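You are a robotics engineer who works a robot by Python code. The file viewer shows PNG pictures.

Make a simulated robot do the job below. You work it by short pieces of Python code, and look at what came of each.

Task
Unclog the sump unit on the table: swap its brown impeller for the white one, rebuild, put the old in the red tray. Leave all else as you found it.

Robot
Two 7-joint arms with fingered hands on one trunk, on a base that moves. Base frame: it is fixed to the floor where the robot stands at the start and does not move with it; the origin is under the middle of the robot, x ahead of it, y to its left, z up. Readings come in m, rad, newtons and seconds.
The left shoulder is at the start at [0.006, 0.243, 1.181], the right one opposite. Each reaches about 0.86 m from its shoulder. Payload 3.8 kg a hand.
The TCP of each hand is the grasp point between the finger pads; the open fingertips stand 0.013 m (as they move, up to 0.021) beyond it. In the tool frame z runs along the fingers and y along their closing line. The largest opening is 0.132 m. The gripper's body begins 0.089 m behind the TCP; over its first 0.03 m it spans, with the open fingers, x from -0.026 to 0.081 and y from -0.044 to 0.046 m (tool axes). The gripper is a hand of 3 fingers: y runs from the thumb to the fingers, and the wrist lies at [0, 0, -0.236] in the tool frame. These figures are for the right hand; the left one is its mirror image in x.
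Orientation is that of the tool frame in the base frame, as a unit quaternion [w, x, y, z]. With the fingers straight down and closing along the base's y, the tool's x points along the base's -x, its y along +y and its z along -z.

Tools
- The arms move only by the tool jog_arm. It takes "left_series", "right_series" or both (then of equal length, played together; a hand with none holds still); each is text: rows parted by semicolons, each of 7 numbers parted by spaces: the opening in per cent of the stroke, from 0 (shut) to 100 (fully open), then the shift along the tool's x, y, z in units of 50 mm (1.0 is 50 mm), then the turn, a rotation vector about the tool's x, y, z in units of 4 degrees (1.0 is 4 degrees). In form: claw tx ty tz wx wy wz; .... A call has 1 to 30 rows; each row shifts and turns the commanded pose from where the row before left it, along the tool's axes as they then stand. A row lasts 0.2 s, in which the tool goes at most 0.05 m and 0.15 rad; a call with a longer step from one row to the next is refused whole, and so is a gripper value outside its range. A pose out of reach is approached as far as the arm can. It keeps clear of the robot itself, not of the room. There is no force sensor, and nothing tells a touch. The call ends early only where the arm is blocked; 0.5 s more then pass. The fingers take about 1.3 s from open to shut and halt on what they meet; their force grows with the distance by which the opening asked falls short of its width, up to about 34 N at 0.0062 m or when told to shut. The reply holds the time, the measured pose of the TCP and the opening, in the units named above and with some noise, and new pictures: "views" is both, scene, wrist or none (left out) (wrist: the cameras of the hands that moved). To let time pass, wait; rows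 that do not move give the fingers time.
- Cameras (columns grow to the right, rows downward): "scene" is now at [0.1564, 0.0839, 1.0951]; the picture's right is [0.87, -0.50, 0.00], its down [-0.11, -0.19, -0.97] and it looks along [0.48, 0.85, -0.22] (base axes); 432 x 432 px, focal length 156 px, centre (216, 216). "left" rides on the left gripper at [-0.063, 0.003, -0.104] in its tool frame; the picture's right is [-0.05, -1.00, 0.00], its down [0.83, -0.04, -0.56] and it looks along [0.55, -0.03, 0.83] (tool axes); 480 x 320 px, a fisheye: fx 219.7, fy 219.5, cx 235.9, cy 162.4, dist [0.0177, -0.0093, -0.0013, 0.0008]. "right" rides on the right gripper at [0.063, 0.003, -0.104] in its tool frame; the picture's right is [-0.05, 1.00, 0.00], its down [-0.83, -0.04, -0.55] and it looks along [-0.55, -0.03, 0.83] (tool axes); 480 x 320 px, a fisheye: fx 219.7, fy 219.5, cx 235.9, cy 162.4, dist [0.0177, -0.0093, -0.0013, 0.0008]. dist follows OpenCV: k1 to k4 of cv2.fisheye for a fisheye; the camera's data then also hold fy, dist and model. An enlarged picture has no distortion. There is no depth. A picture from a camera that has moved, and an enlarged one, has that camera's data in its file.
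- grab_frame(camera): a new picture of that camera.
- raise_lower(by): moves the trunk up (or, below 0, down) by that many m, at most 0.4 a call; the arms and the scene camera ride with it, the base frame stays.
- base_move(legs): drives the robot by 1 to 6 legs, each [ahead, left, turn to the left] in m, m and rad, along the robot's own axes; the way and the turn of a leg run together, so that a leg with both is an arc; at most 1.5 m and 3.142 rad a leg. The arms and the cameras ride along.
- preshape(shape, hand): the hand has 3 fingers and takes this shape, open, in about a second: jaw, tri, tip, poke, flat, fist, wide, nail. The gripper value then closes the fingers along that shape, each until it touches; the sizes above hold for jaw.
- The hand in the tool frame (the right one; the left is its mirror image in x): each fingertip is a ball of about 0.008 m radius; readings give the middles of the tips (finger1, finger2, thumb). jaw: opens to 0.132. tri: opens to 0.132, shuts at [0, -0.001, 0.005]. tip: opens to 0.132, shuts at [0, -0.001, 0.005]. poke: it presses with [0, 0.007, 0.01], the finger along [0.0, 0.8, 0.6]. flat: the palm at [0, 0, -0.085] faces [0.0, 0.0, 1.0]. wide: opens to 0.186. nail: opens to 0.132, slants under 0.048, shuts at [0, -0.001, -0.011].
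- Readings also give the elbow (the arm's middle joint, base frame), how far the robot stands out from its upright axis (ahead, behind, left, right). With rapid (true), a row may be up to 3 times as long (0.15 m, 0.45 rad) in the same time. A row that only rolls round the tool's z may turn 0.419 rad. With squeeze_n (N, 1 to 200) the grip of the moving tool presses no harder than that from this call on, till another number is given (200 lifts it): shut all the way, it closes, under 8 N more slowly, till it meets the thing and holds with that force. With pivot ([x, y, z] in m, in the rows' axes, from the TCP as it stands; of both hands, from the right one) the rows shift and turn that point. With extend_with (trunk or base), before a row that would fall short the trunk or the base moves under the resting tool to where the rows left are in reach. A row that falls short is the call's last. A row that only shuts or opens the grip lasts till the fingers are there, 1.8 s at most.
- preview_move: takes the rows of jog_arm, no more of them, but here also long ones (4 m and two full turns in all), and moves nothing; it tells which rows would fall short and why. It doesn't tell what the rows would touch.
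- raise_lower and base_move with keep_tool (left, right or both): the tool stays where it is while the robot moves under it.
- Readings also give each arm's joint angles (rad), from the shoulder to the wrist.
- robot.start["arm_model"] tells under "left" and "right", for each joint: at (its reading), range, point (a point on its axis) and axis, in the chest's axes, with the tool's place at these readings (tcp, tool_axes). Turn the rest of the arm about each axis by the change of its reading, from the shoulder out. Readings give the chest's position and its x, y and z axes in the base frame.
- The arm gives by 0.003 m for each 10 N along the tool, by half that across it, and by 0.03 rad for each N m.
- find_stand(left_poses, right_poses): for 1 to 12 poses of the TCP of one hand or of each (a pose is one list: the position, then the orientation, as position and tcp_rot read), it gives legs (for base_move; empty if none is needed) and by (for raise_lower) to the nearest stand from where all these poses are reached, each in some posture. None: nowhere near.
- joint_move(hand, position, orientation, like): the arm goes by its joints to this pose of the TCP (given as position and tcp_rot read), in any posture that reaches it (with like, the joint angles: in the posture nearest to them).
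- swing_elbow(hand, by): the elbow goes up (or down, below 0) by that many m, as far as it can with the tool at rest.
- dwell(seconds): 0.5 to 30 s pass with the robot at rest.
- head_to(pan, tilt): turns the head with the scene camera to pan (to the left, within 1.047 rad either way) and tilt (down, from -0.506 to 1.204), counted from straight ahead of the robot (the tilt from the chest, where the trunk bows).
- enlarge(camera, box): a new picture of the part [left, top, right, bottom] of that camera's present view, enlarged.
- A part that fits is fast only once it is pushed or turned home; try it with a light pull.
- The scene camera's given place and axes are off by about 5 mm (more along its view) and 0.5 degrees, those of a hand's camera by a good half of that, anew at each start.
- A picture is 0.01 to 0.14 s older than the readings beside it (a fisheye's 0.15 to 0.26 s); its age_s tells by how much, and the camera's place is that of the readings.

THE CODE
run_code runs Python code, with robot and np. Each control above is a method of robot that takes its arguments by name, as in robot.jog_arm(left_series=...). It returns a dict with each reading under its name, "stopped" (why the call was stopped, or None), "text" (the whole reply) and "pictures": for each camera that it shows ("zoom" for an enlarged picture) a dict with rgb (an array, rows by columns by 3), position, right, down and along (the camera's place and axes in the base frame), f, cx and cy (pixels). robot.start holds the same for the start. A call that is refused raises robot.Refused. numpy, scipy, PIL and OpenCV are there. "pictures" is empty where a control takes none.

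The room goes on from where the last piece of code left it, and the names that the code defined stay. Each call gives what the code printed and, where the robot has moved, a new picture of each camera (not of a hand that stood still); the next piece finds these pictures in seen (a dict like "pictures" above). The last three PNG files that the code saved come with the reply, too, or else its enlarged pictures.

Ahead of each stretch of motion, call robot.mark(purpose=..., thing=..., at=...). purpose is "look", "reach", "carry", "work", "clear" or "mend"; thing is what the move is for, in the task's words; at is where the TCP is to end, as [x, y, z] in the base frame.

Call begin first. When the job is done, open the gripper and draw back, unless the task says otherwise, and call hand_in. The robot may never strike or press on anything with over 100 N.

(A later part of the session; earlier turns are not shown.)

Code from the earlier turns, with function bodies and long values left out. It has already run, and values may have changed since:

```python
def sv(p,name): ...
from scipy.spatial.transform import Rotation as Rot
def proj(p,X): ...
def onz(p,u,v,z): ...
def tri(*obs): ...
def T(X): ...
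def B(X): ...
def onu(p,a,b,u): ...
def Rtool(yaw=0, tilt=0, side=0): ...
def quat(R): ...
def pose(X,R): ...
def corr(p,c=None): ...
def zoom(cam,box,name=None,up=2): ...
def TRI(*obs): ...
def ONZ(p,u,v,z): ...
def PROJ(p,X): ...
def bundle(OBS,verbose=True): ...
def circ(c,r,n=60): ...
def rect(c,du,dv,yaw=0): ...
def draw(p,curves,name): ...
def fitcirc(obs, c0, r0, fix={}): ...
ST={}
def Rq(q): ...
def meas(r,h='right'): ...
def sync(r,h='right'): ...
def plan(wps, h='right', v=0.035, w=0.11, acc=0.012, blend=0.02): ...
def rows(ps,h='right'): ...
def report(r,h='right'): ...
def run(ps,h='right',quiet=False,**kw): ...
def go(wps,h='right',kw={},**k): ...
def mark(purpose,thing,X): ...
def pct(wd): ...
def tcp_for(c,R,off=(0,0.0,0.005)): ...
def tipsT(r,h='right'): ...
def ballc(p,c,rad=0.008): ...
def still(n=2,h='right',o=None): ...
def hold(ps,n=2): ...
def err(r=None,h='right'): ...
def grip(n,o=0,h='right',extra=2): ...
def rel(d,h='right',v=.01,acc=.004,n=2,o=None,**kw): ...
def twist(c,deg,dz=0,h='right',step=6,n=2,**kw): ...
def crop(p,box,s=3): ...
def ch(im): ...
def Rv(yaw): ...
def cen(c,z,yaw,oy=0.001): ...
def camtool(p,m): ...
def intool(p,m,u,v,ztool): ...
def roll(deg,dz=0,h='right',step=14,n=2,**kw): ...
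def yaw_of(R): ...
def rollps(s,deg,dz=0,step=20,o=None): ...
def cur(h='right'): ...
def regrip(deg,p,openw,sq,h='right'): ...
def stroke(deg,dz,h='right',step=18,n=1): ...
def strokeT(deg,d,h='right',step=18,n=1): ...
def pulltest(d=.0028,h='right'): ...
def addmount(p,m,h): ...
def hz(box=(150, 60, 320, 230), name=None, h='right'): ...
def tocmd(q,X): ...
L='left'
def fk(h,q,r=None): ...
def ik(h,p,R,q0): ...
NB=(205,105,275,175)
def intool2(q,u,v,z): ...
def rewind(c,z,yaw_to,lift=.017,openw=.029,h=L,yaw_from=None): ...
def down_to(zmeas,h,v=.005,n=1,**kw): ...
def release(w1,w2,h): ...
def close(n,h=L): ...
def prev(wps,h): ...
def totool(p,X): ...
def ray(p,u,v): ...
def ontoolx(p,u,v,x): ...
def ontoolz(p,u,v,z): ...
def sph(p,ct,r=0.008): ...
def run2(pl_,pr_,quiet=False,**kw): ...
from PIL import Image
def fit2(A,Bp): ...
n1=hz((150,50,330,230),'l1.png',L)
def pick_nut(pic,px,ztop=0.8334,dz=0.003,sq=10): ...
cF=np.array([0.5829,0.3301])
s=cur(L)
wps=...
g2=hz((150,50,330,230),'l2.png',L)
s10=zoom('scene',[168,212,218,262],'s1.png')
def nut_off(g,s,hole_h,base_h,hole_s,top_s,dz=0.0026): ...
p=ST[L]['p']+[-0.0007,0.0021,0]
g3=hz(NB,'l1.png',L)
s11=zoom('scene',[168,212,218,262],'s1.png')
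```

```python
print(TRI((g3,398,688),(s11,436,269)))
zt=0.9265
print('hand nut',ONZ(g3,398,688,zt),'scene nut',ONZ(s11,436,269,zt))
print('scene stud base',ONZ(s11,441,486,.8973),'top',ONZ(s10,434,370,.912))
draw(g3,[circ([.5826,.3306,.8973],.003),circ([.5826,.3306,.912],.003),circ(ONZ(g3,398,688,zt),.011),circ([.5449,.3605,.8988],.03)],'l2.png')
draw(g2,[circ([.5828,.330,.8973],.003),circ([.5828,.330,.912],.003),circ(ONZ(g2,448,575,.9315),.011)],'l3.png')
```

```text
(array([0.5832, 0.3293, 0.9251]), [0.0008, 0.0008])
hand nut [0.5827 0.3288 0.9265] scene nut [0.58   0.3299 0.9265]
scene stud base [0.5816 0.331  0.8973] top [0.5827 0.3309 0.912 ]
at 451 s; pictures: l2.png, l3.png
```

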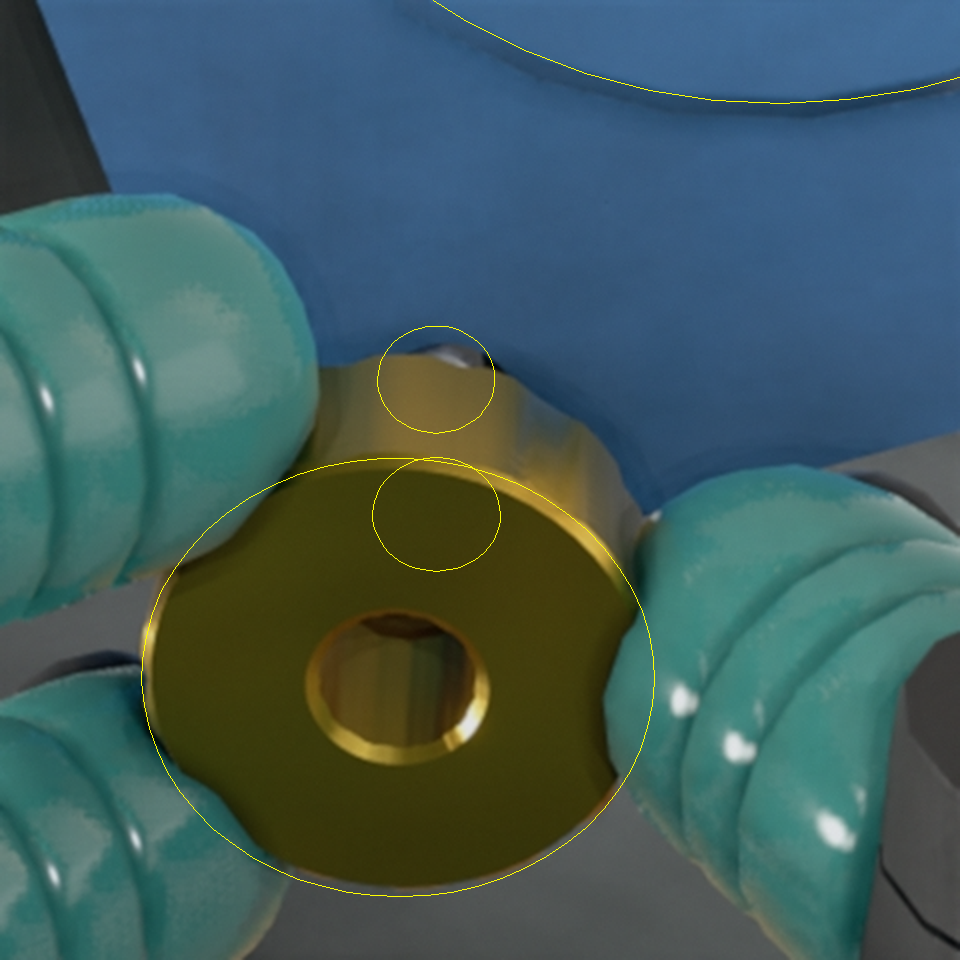

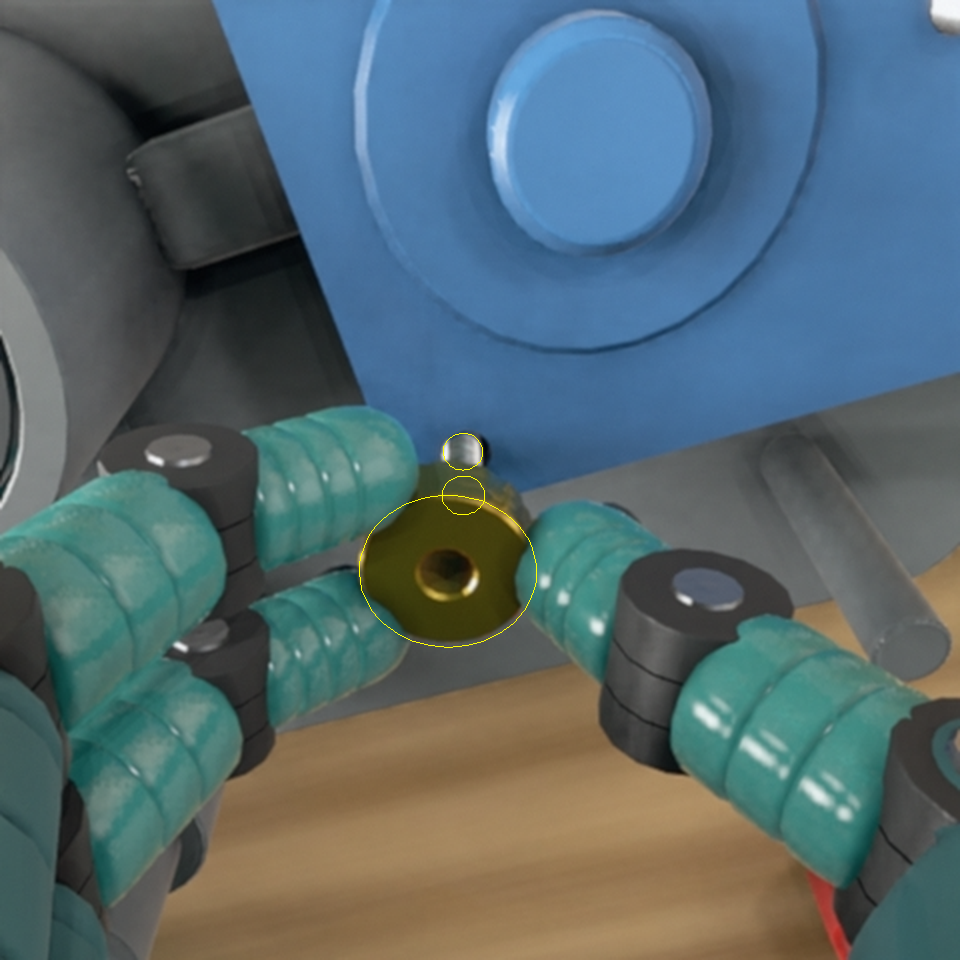

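```python
p=ST[L]['p'].copy(); R_=ST[L]['R']
ps=[(p+[0,0.0003,0.0025],R_,0),(p+[0.0003,0.0011,0.0038],R_,0),(p+[0.0005,0.0017,0.0035],R_,0),(p+[0.0005,0.0017,0.002],R_,0),(p+[0.0005,0.0017,0.0],R_,0)]
r=run(hold(ps,2),L)
g3=hz(NB,'l1.png',L)
s11=zoom('scene',[168,212,218,262],'s1.png')
```

```text
t 452.5 stop None | tcp [0.5846 0.3328 0.9268] err mm [ 1.9 -1.1  2.8] rot deg [-0.24 -0.27  0.34] | w 0.0131 | elbow [0.458 0.607 1.137]
  tips [[-0.0126, 0.0123, 0.0049], [0.0117, 0.0135, 0.0044], [0.0001, -0.016, 0.004]] q [1.433, 0.492, -1.101, 1.491, -1.773, 1.67, 2.428]
at 453 s; pictures: scene, l1.png, s1.png
```

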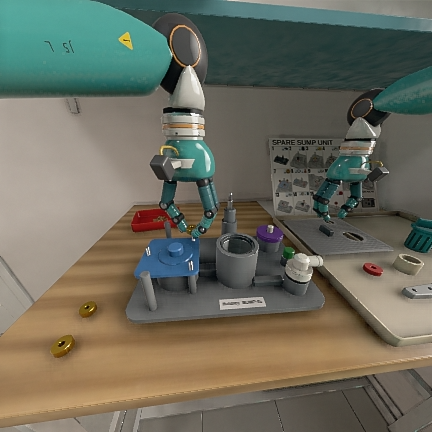

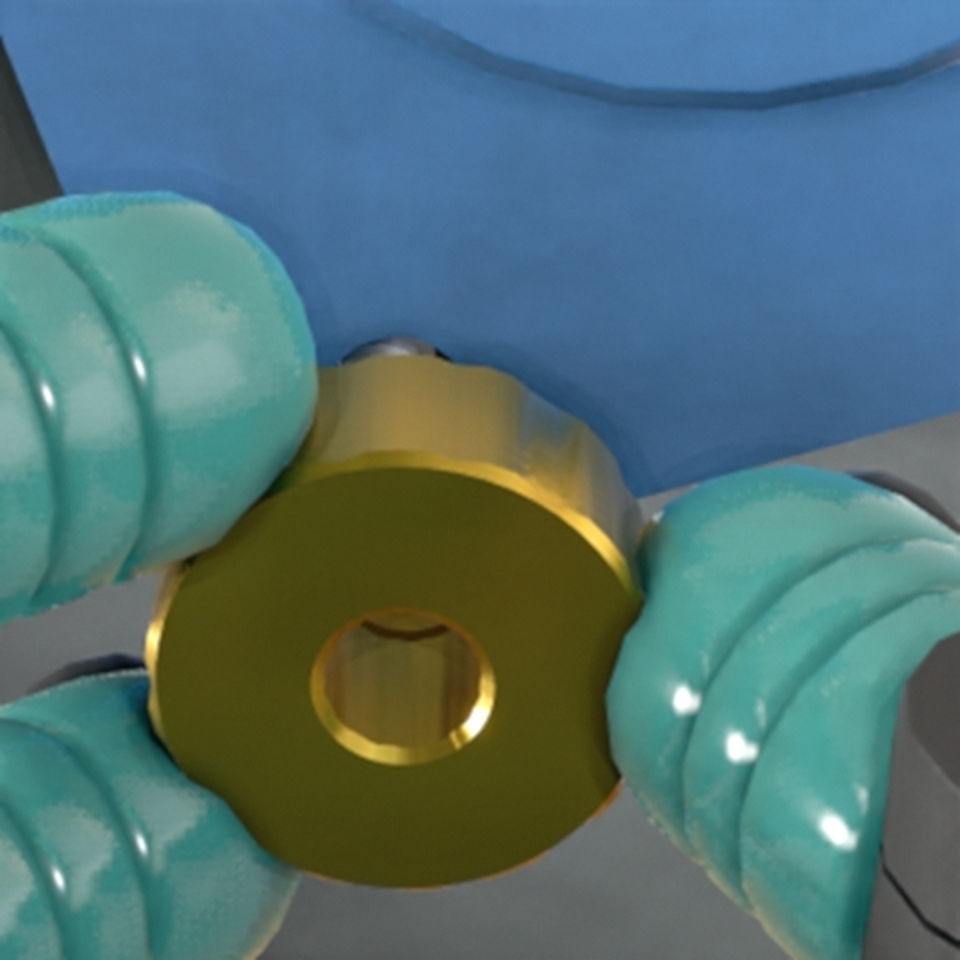

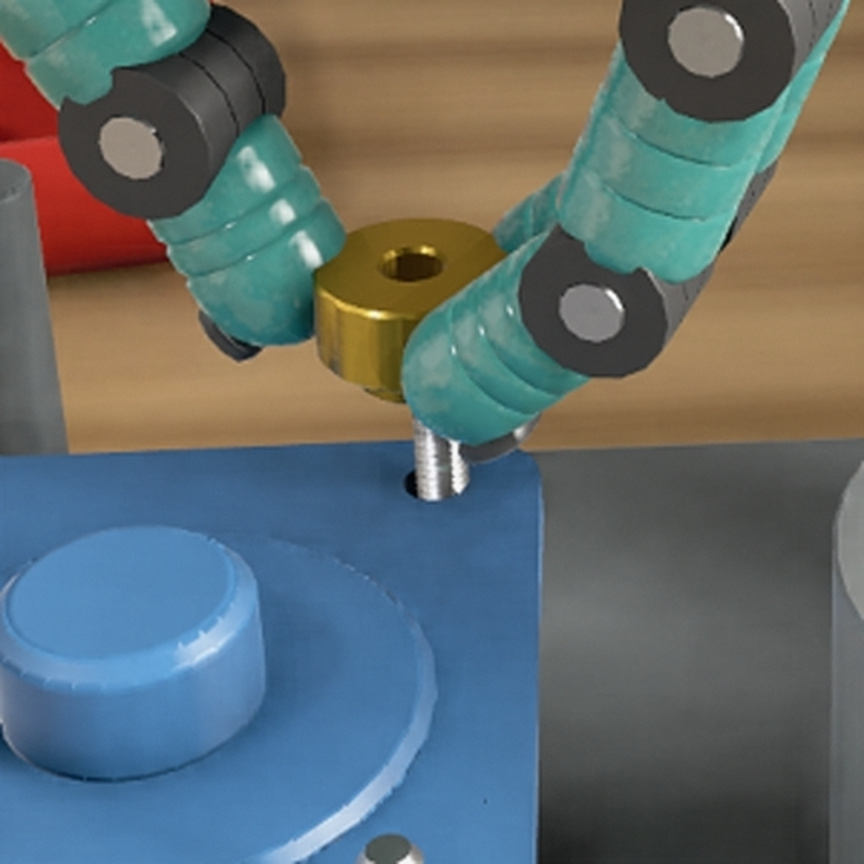

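```python
p=ST[L]['p'].copy(); R_=ST[L]['R']; d=np.array([-0.0007,-0.0011,0])
ps=[(p+[0,0,0.0025],R_,0),(p+d*.6+[0,0,0.003],R_,0),(p+d+[0,0,0.003],R_,0),(p+d+[0,0,0.0025],R_,0),(p+d+[0,0,0.0015],R_,0),(p+d,R_,0)]
r=run(hold(ps,2),L)
g3=hz(NB,'l1.png',L)
s11=zoom('scene',[168,212,218,262],'s1.png')
```

```text
t 454.2 stop None | tcp [0.5838 0.3322 0.9248] err mm [ 1.8 -0.6  0.8] rot deg [-0.09 -0.21  0.34] | w 0.0129 | elbow [0.459 0.6   1.138]
  tips [[-0.0126, 0.0123, 0.0049], [0.0117, 0.0135, 0.0044], [0.0001, -0.016, 0.004]] q [1.433, 0.489, -1.103, 1.491, -1.775, 1.669, 2.431]
at 454 s; pictures: scene, l1.png, s1.png
```

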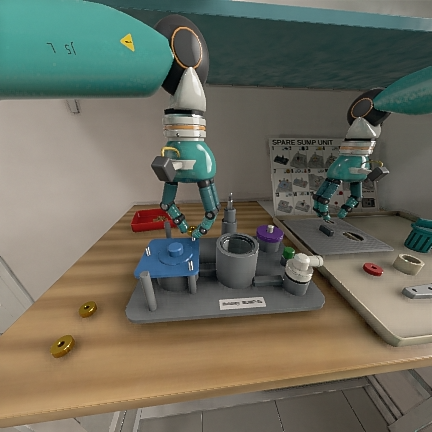

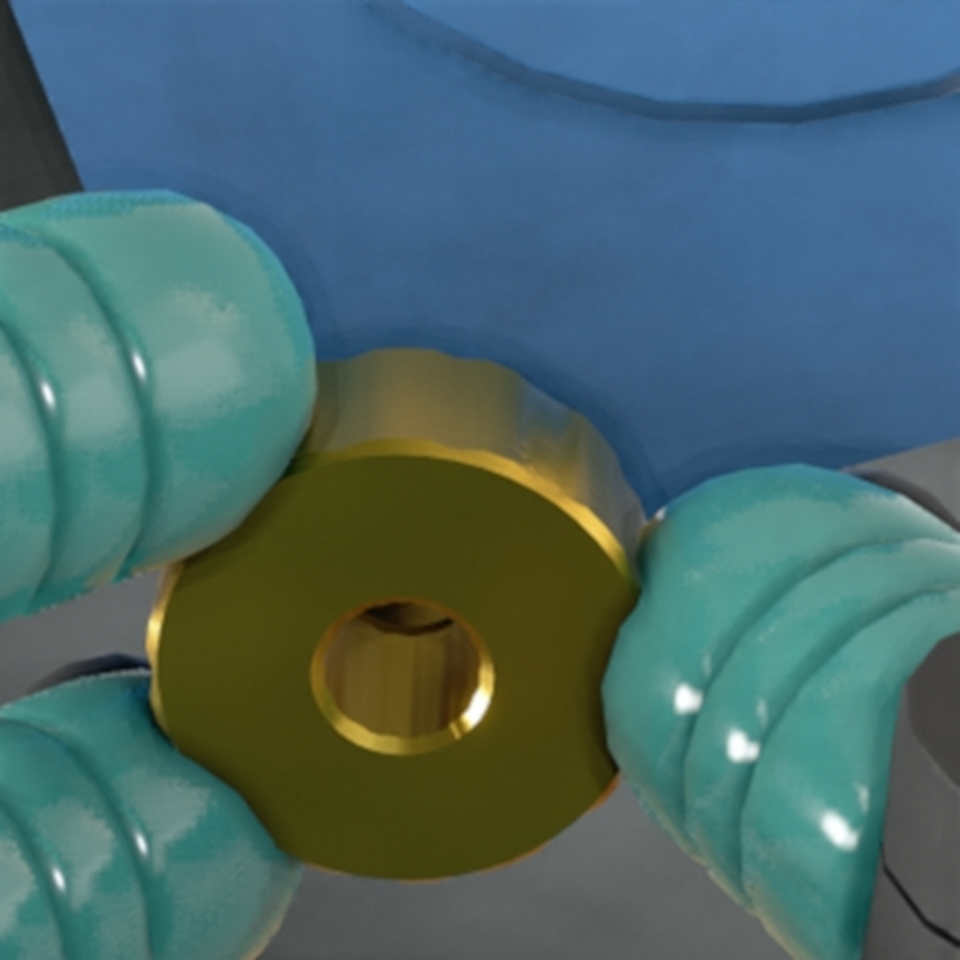

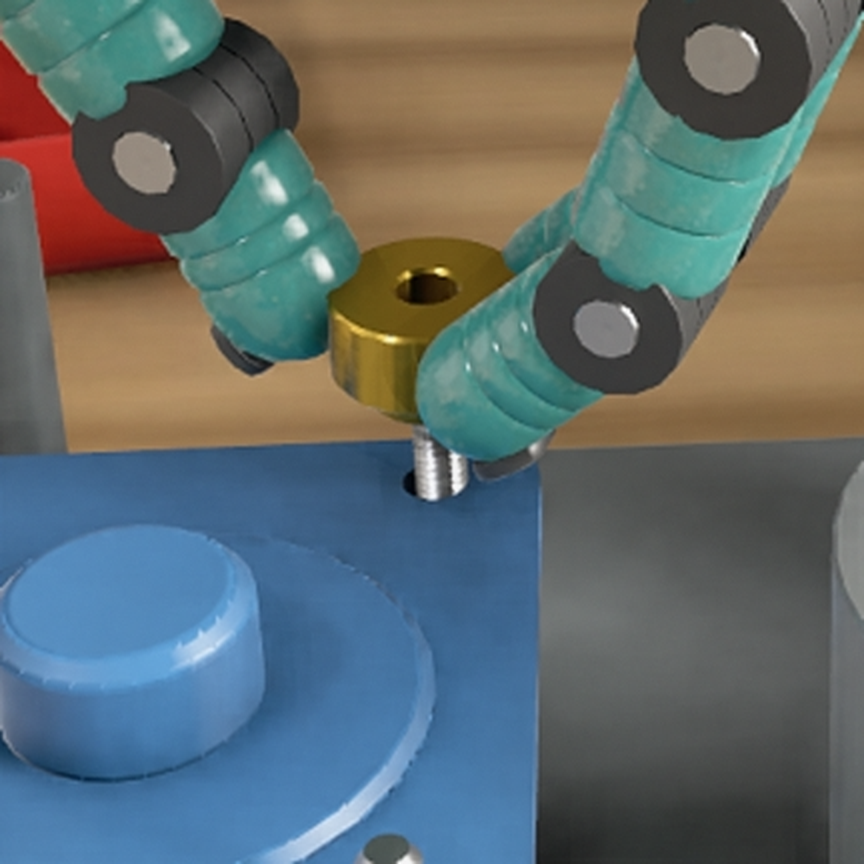

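```python
p=ST[L]['p'].copy(); p[2]=0.9145
r=run(hold(plan([(p,None,None)],L,v=.003,acc=.002),2),L)
g4=hz(NB,'l1.png',L)
s12=zoom('scene',[168,212,218,262],'s1.png')
```

```text
t 455.5 stop None | tcp [0.5835 0.332  0.9144] err mm [ 1.5 -0.8 -0.1] rot deg [-0.14 -0.32  0.34] | w 0.013 | elbow [0.456 0.605 1.132]
  tips [[-0.0126, 0.0123, 0.0049], [0.0117, 0.0135, 0.0044], [0.0001, -0.016, 0.004]] q [1.421, 0.483, -1.114, 1.485, -1.789, 1.655, 2.429]
at 456 s; pictures: scene, left, l1.png, s1.png
```

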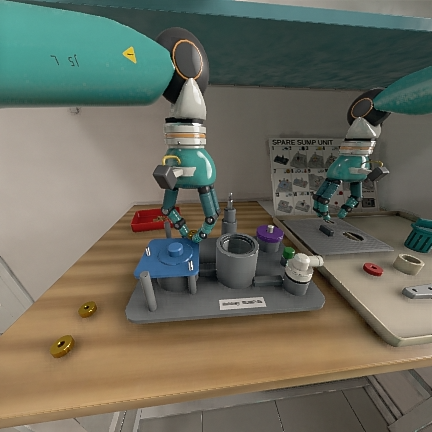

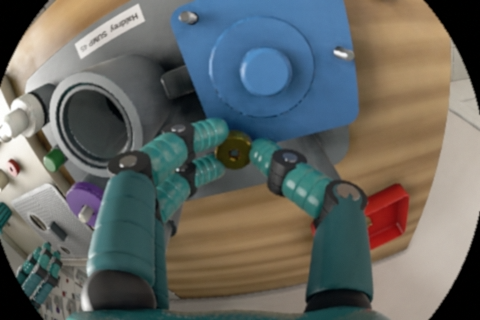

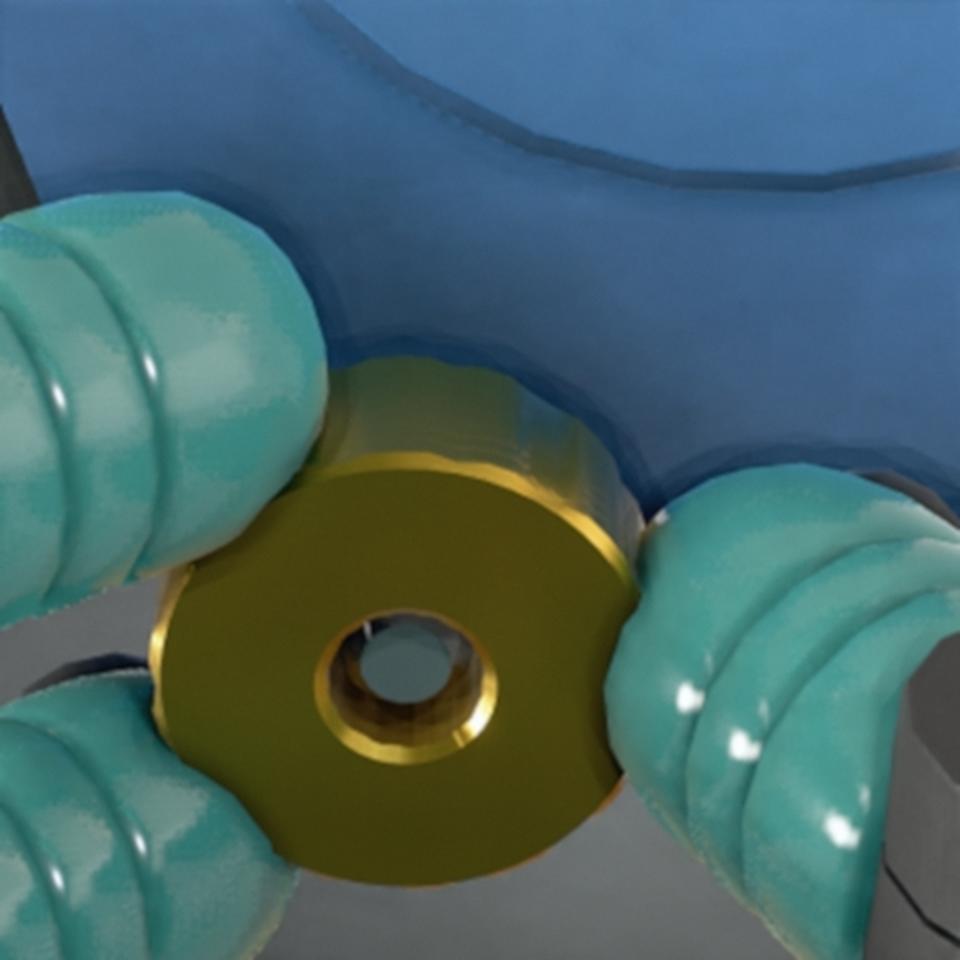

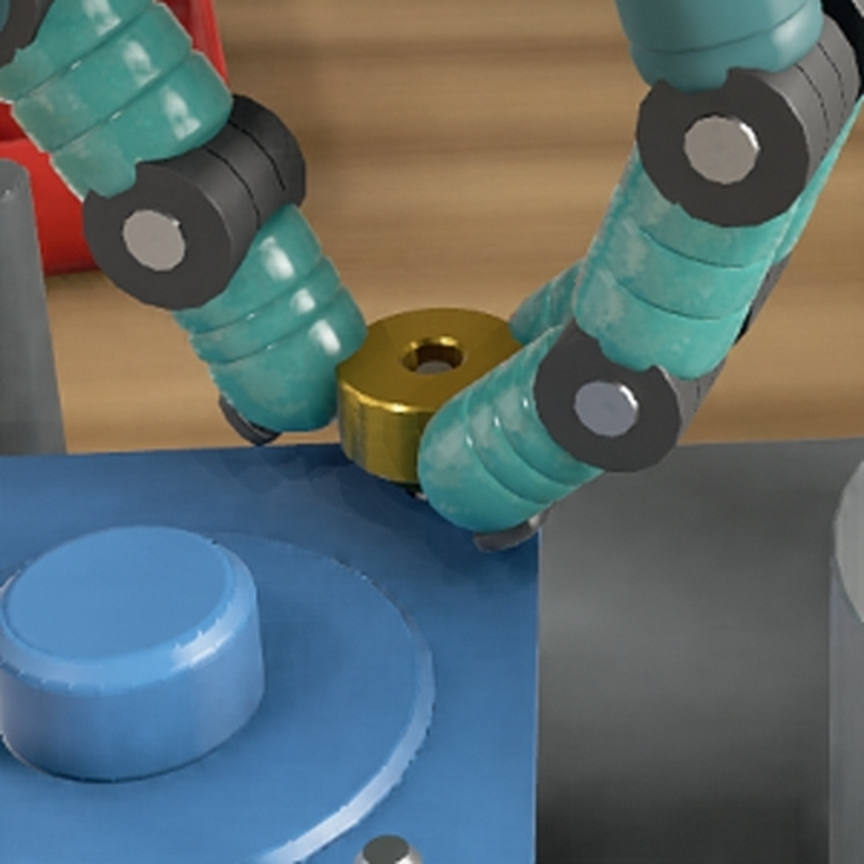

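```python
def screw(c,deg,dz,h=L,step=18,n=2):
    s=cur(h); N=int(np.ceil(abs(deg)/step))+2; w=np.minimum(1,np.minimum(np.arange(1,N+1),np.arange(N,0,-1))/3); a=np.cumsum(w)/w.sum()
    c=np.array([c[0],c[1],0.]); ps=[]
    for f in a:
        Q=Rot.from_euler('z',deg*f,degrees=True).as_matrix(); ps.append((c+Q@(s[0]-c)+[0,0,dz*f],Q@s[1],s[2]))
    return run(hold(ps,n),h,rapid=True)
cF=np.array([0.5827,0.3307])
mark('work','brass nut',[cF[0],cF[1],0.9135])
r=screw(cF,-302,-0.0008)
g5=hz(NB,'l1.png',L)
s13=zoom('scene',[168,212,218,262],'s1.png')
```

```text
t 459.8 stop None | tcp [0.5829 0.3324 0.9146] err mm [2.4 1.1 0.9] rot deg [ 0.02 -0.23  0.37] | w 0.0125 | elbow [0.463 0.603 1.178]
  tips [[-0.0126, 0.0123, 0.0049], [0.0117, 0.0135, 0.0044], [0.0001, -0.016, 0.004]] q [1.559, 0.534, -1.321, 1.491, -1.632, 1.492, -2.813]
at 460 s; pictures: scene, left, l1.png, s1.png
```

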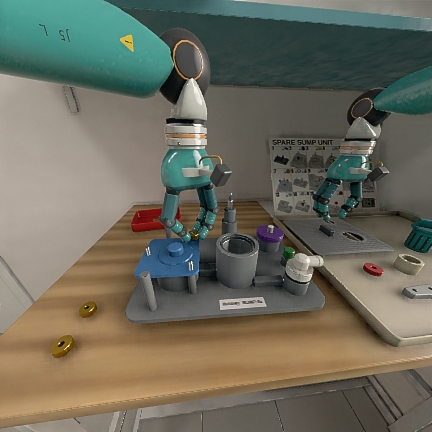

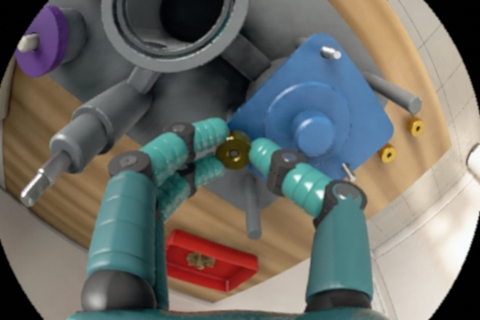

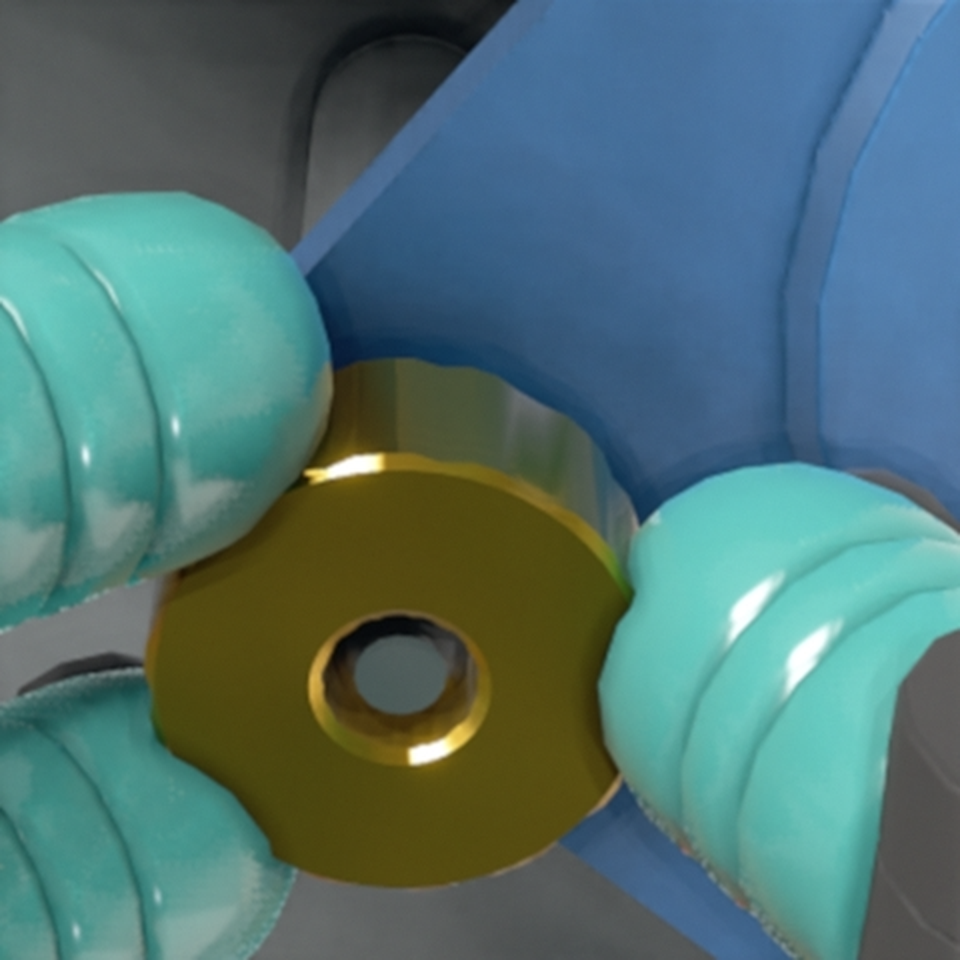

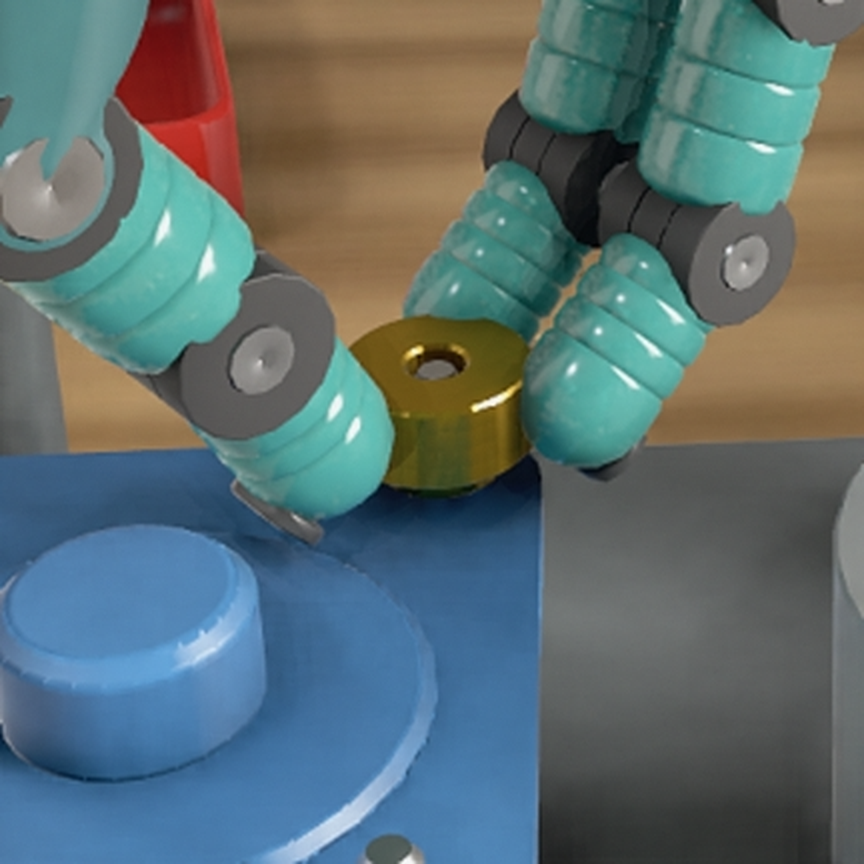

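```python
cF=np.array([0.5829,0.3306])
def cycle(c,z,y0,deg,sq=10,h=L,yaw_from=None,name=None):
    rewind(c,z,y0,lift=.017,openw=.028,h=h,yaw_from=yaw_from)
    r=close(sq,h); e0=err(h=h); w0=r[h+'_width']
    r=strokeT(deg,[0,0,deg/360*0.001],h,step=20,n=1)
    print('w',w0,r[h+'_width'],'err0',(e0*1000).round(1)); report(r,h)
    return hz(NB,name,h) if name else None
g6=cycle(cF,0.9150,158,-302,name='l1.png')
g7=cycle(cF,0.9141,158,-302,name='l2.png')
```

```text
w 0.0131 0.0122 err0 [-1.7  0.   0.8]
t 471.8 stop None | tcp [0.5841 0.3298 0.9162] err mm [ 1.2 -0.8  2. ] rot deg [-0.23 -0.02  0.63] | w 0.0122 | elbow [0.464 0.605 1.181]
  tips [[-0.0118, 0.0109, 0.005], [0.0121, 0.0111, 0.0052], [-0.0008, -0.0181, 0.0039]] q [1.569, 0.532, -1.335, 1.478, -1.613, 1.478, -2.819]
w 0.0121 0.0131 err0 [-0.2  0.6  2.1]
t 483.7 stop None | tcp [0.5849 0.3304 0.9163] err mm [ 2.  -0.2  3. ] rot deg [-0.13  0.1   0.37] | w 0.0131 | elbow [0.464 0.603 1.18 ]
  tips [[-0.0119, 0.0118, 0.0047], [0.012, 0.011, 0.006], [0.0003, -0.0184, 0.0042]] q [1.58, 0.531, -1.353, 1.471, -1.6, 1.47, -2.827]
at 484 s; pictures: scene, l1.png, l2.png
```

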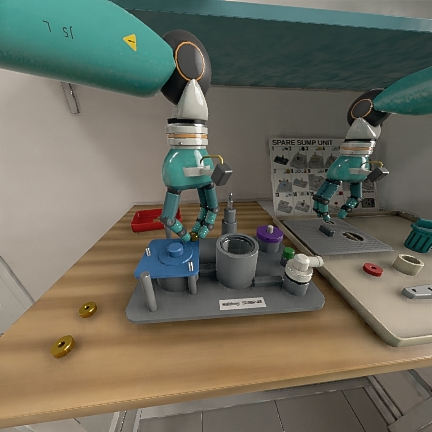

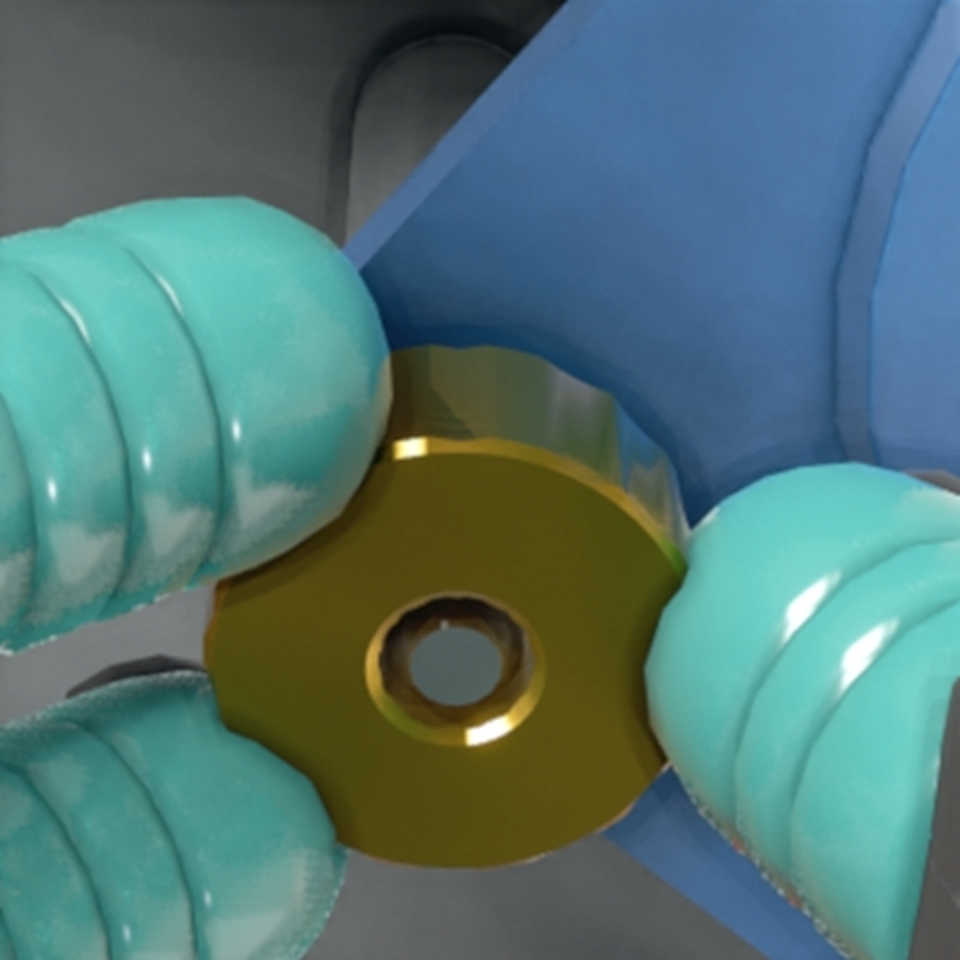

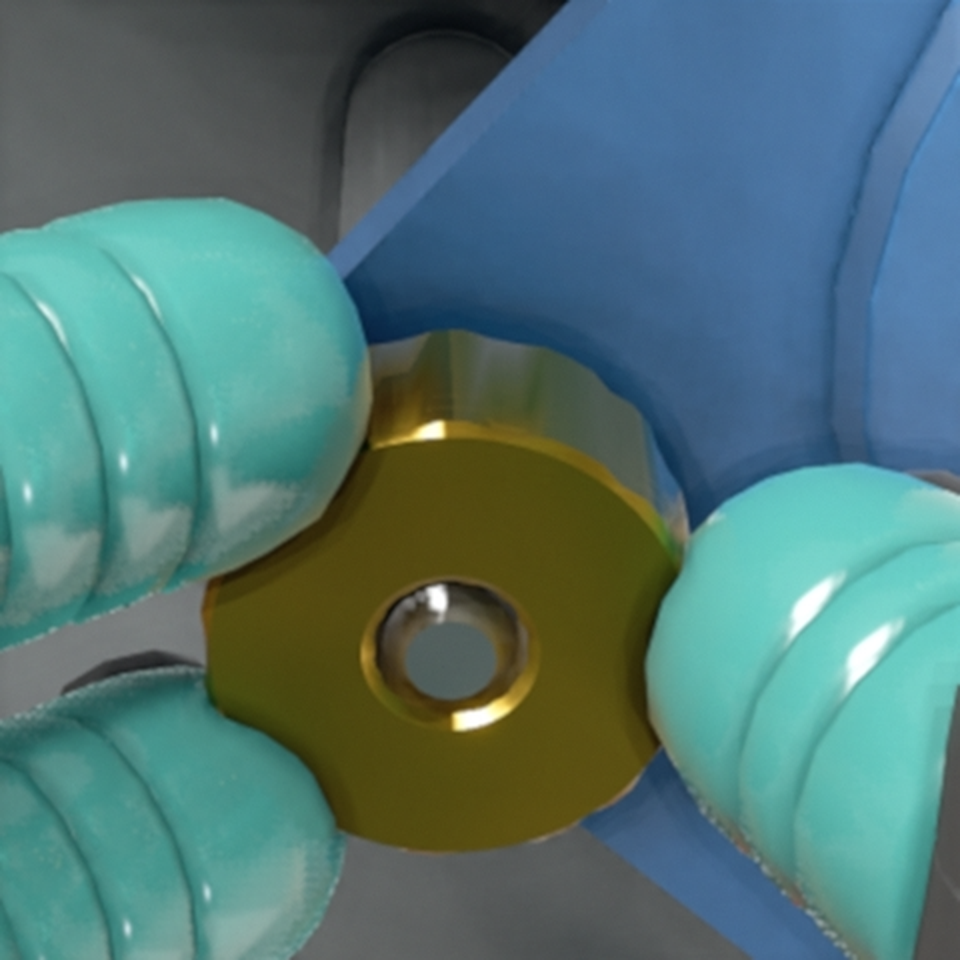

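```python
r=rewind(cF,0.9125,158,lift=.019,openw=.028); report(r,L)
r=close(18,L); report(r,L)
r=strokeT(-150,[0,0,-.0004],L,step=18,n=1); report(r,L)
g8=hz(NB,'l1.png',L)
r=strokeT(-90,[0,0,-.0002],L,step=10,n=2); report(r,L)
g9=hz(NB,'l2.png',L)
s13=zoom('scene',[168,212,218,262],'s1.png')
```

```text
t 489.4 stop None | tcp [0.583  0.3304 0.9166] err mm [ 0.1 -0.2  4.1] rot deg [0.   0.   0.34] | w 0.028 | elbow [0.465 0.601 1.175]
  tips [[-0.0114, 0.0217, 0.005], [0.0123, 0.0219, 0.0059], [0.0003, -0.0227, 0.004]] q [1.559, 0.525, -1.321, 1.475, -1.623, 1.494, 2.445]
t 491.1 stop None | tcp [0.5825 0.3296 0.9158] err mm [-0.4 -1.   3.3] rot deg [0.   0.   0.22] | w 0.0141 | elbow [0.462 0.602 1.175]
  tips [[-0.012, 0.0111, 0.004], [0.0111, 0.0108, 0.0055], [-0.0001, -0.0178, 0.0026]] q [1.559, 0.527, -1.321, 1.475, -1.623, 1.494, 2.445]
t 493.7 stop None | tcp [0.5833 0.3326 0.9158] err mm [0.4 2.  3.7] rot deg [ 0.23 -0.03  0.11] | w 0.0135 | elbow [0.464 0.605 1.18 ]
  tips [[-0.0119, 0.0102, 0.0054], [0.0111, 0.0108, 0.0055], [-0.0002, -0.0171, 0.0025]] q [1.578, 0.532, -1.351, 1.473, -1.604, 1.473, -0.175]
t 496.7 stop None | tcp [0.5839 0.3305 0.9155] err mm [ 1.  -0.1  3.6] rot deg [-0.16  0.02  0.47] | w 0.0137 | elbow [0.459 0.602 1.187]
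  tips [[-0.0119, 0.0102, 0.0054], [0.0111, 0.0108, 0.0055], [-0.0002, -0.0171, 0.0025]] q [1.587, 0.532, -1.361, 1.471, -1.593, 1.463, -1.744]
at 497 s; pictures: scene, left, l1.png, l2.png, s1.png
```

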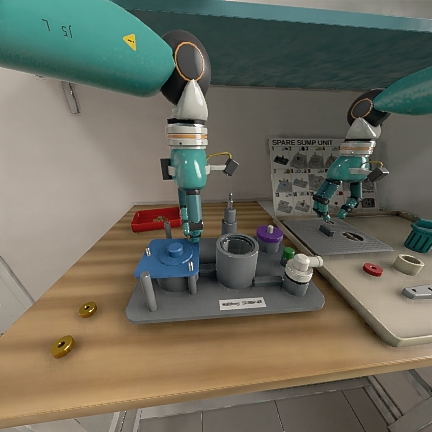

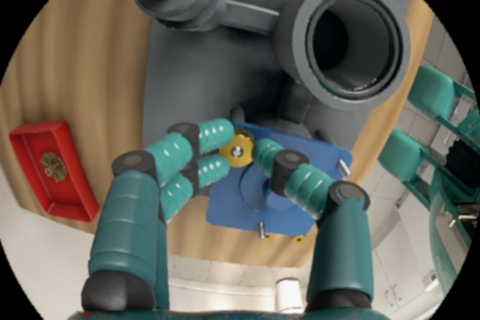

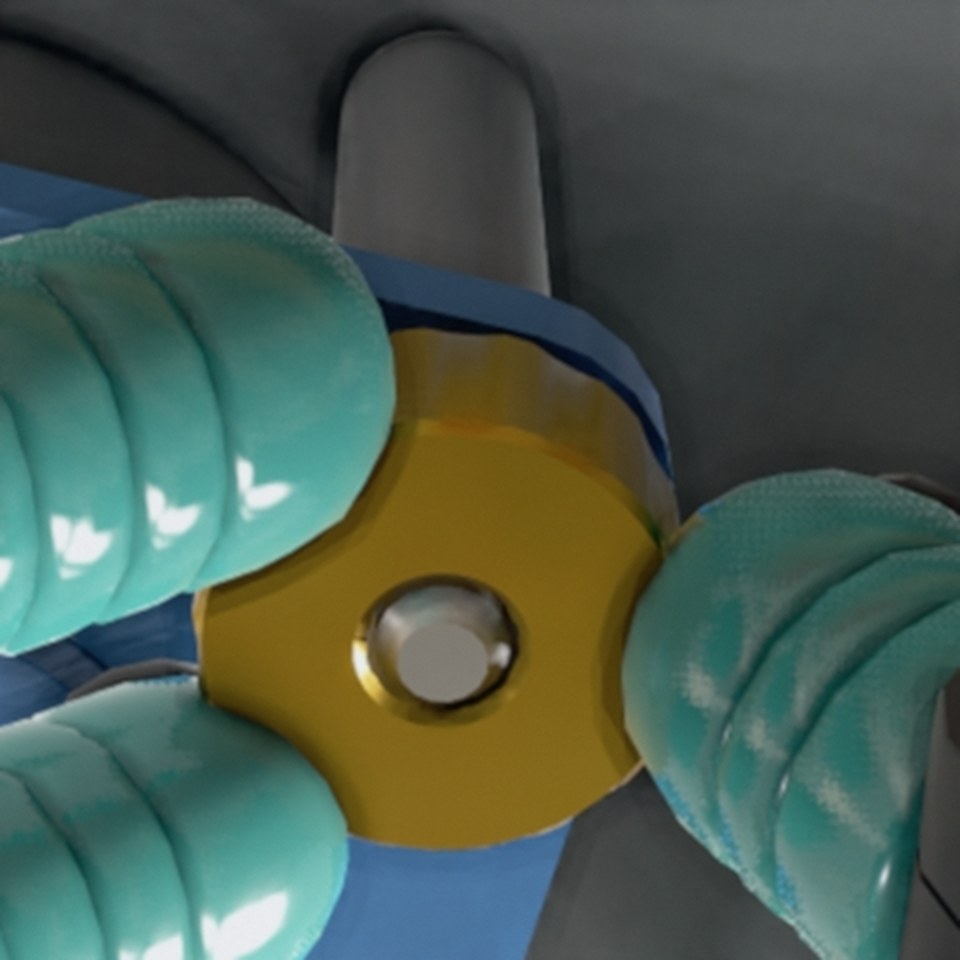

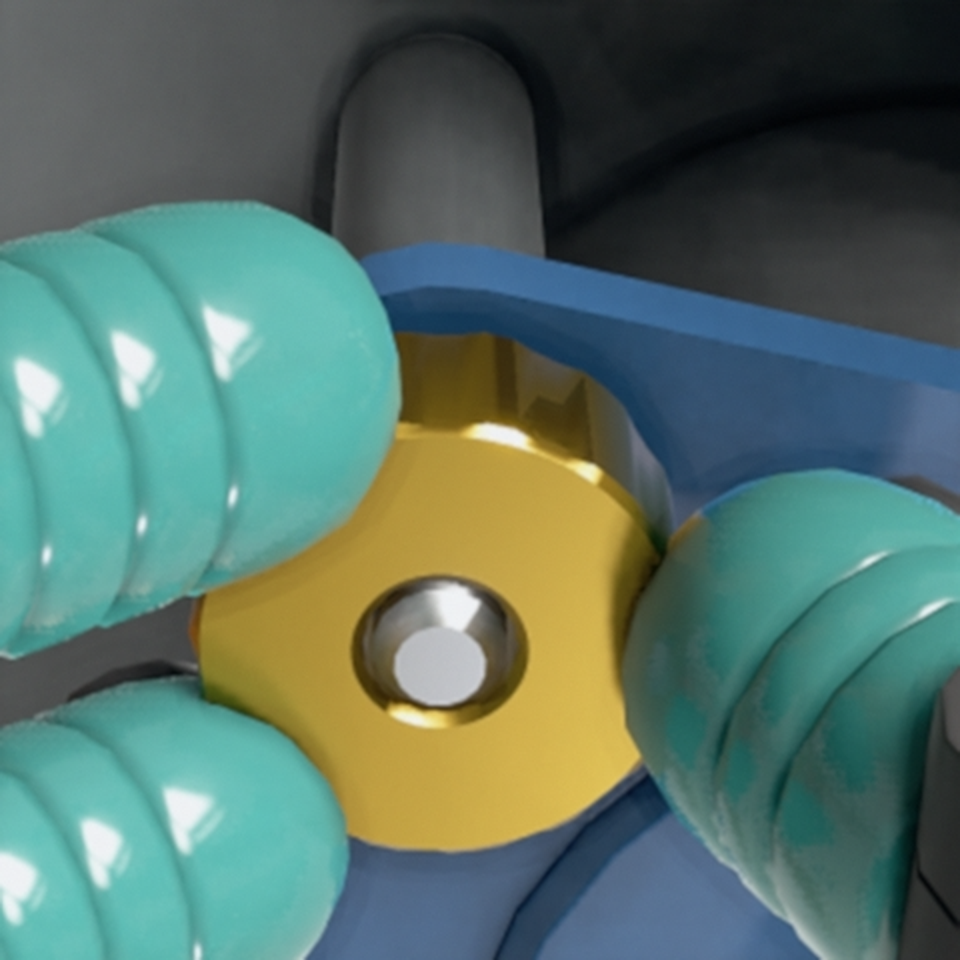

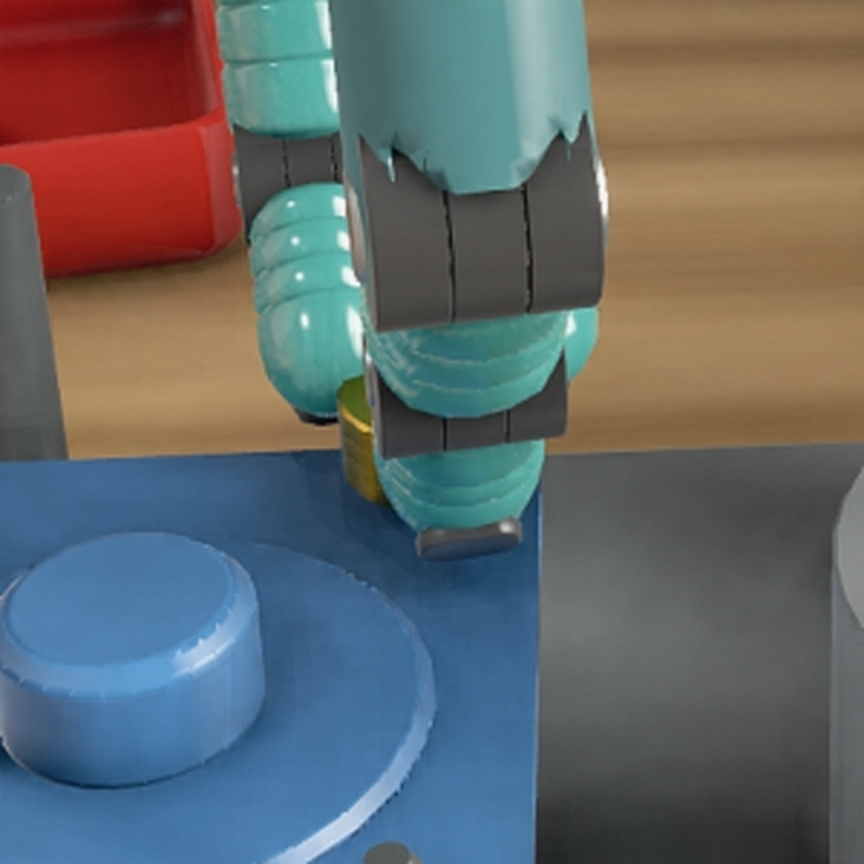

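```python
r=strokeT(-9,[0,0,0],L,step=4,n=2); report(r,L)
g10=hz(NB,'l1.png',L)
Image.fromarray(np.vstack([g9['rgb'][280:560,300:760],g10['rgb'][280:560,300:760]])).resize((920,1120),Image.BICUBIC).save('cmp.png')
```

```text
t 498.2 stop None | tcp [0.5838 0.3311 0.9154] err mm [0.9 0.5 3.5] rot deg [0.13 0.22 0.53] | w 0.0137 | elbow [0.459 0.602 1.187]
  tips [[-0.0124, 0.0119, 0.0051], [0.0122, 0.0102, 0.0042], [-0.0002, -0.0171, 0.0025]] q [1.587, 0.532, -1.363, 1.468, -1.592, 1.464, -1.901]
at 498 s; pictures: scene, left, l1.png, cmp.png
```

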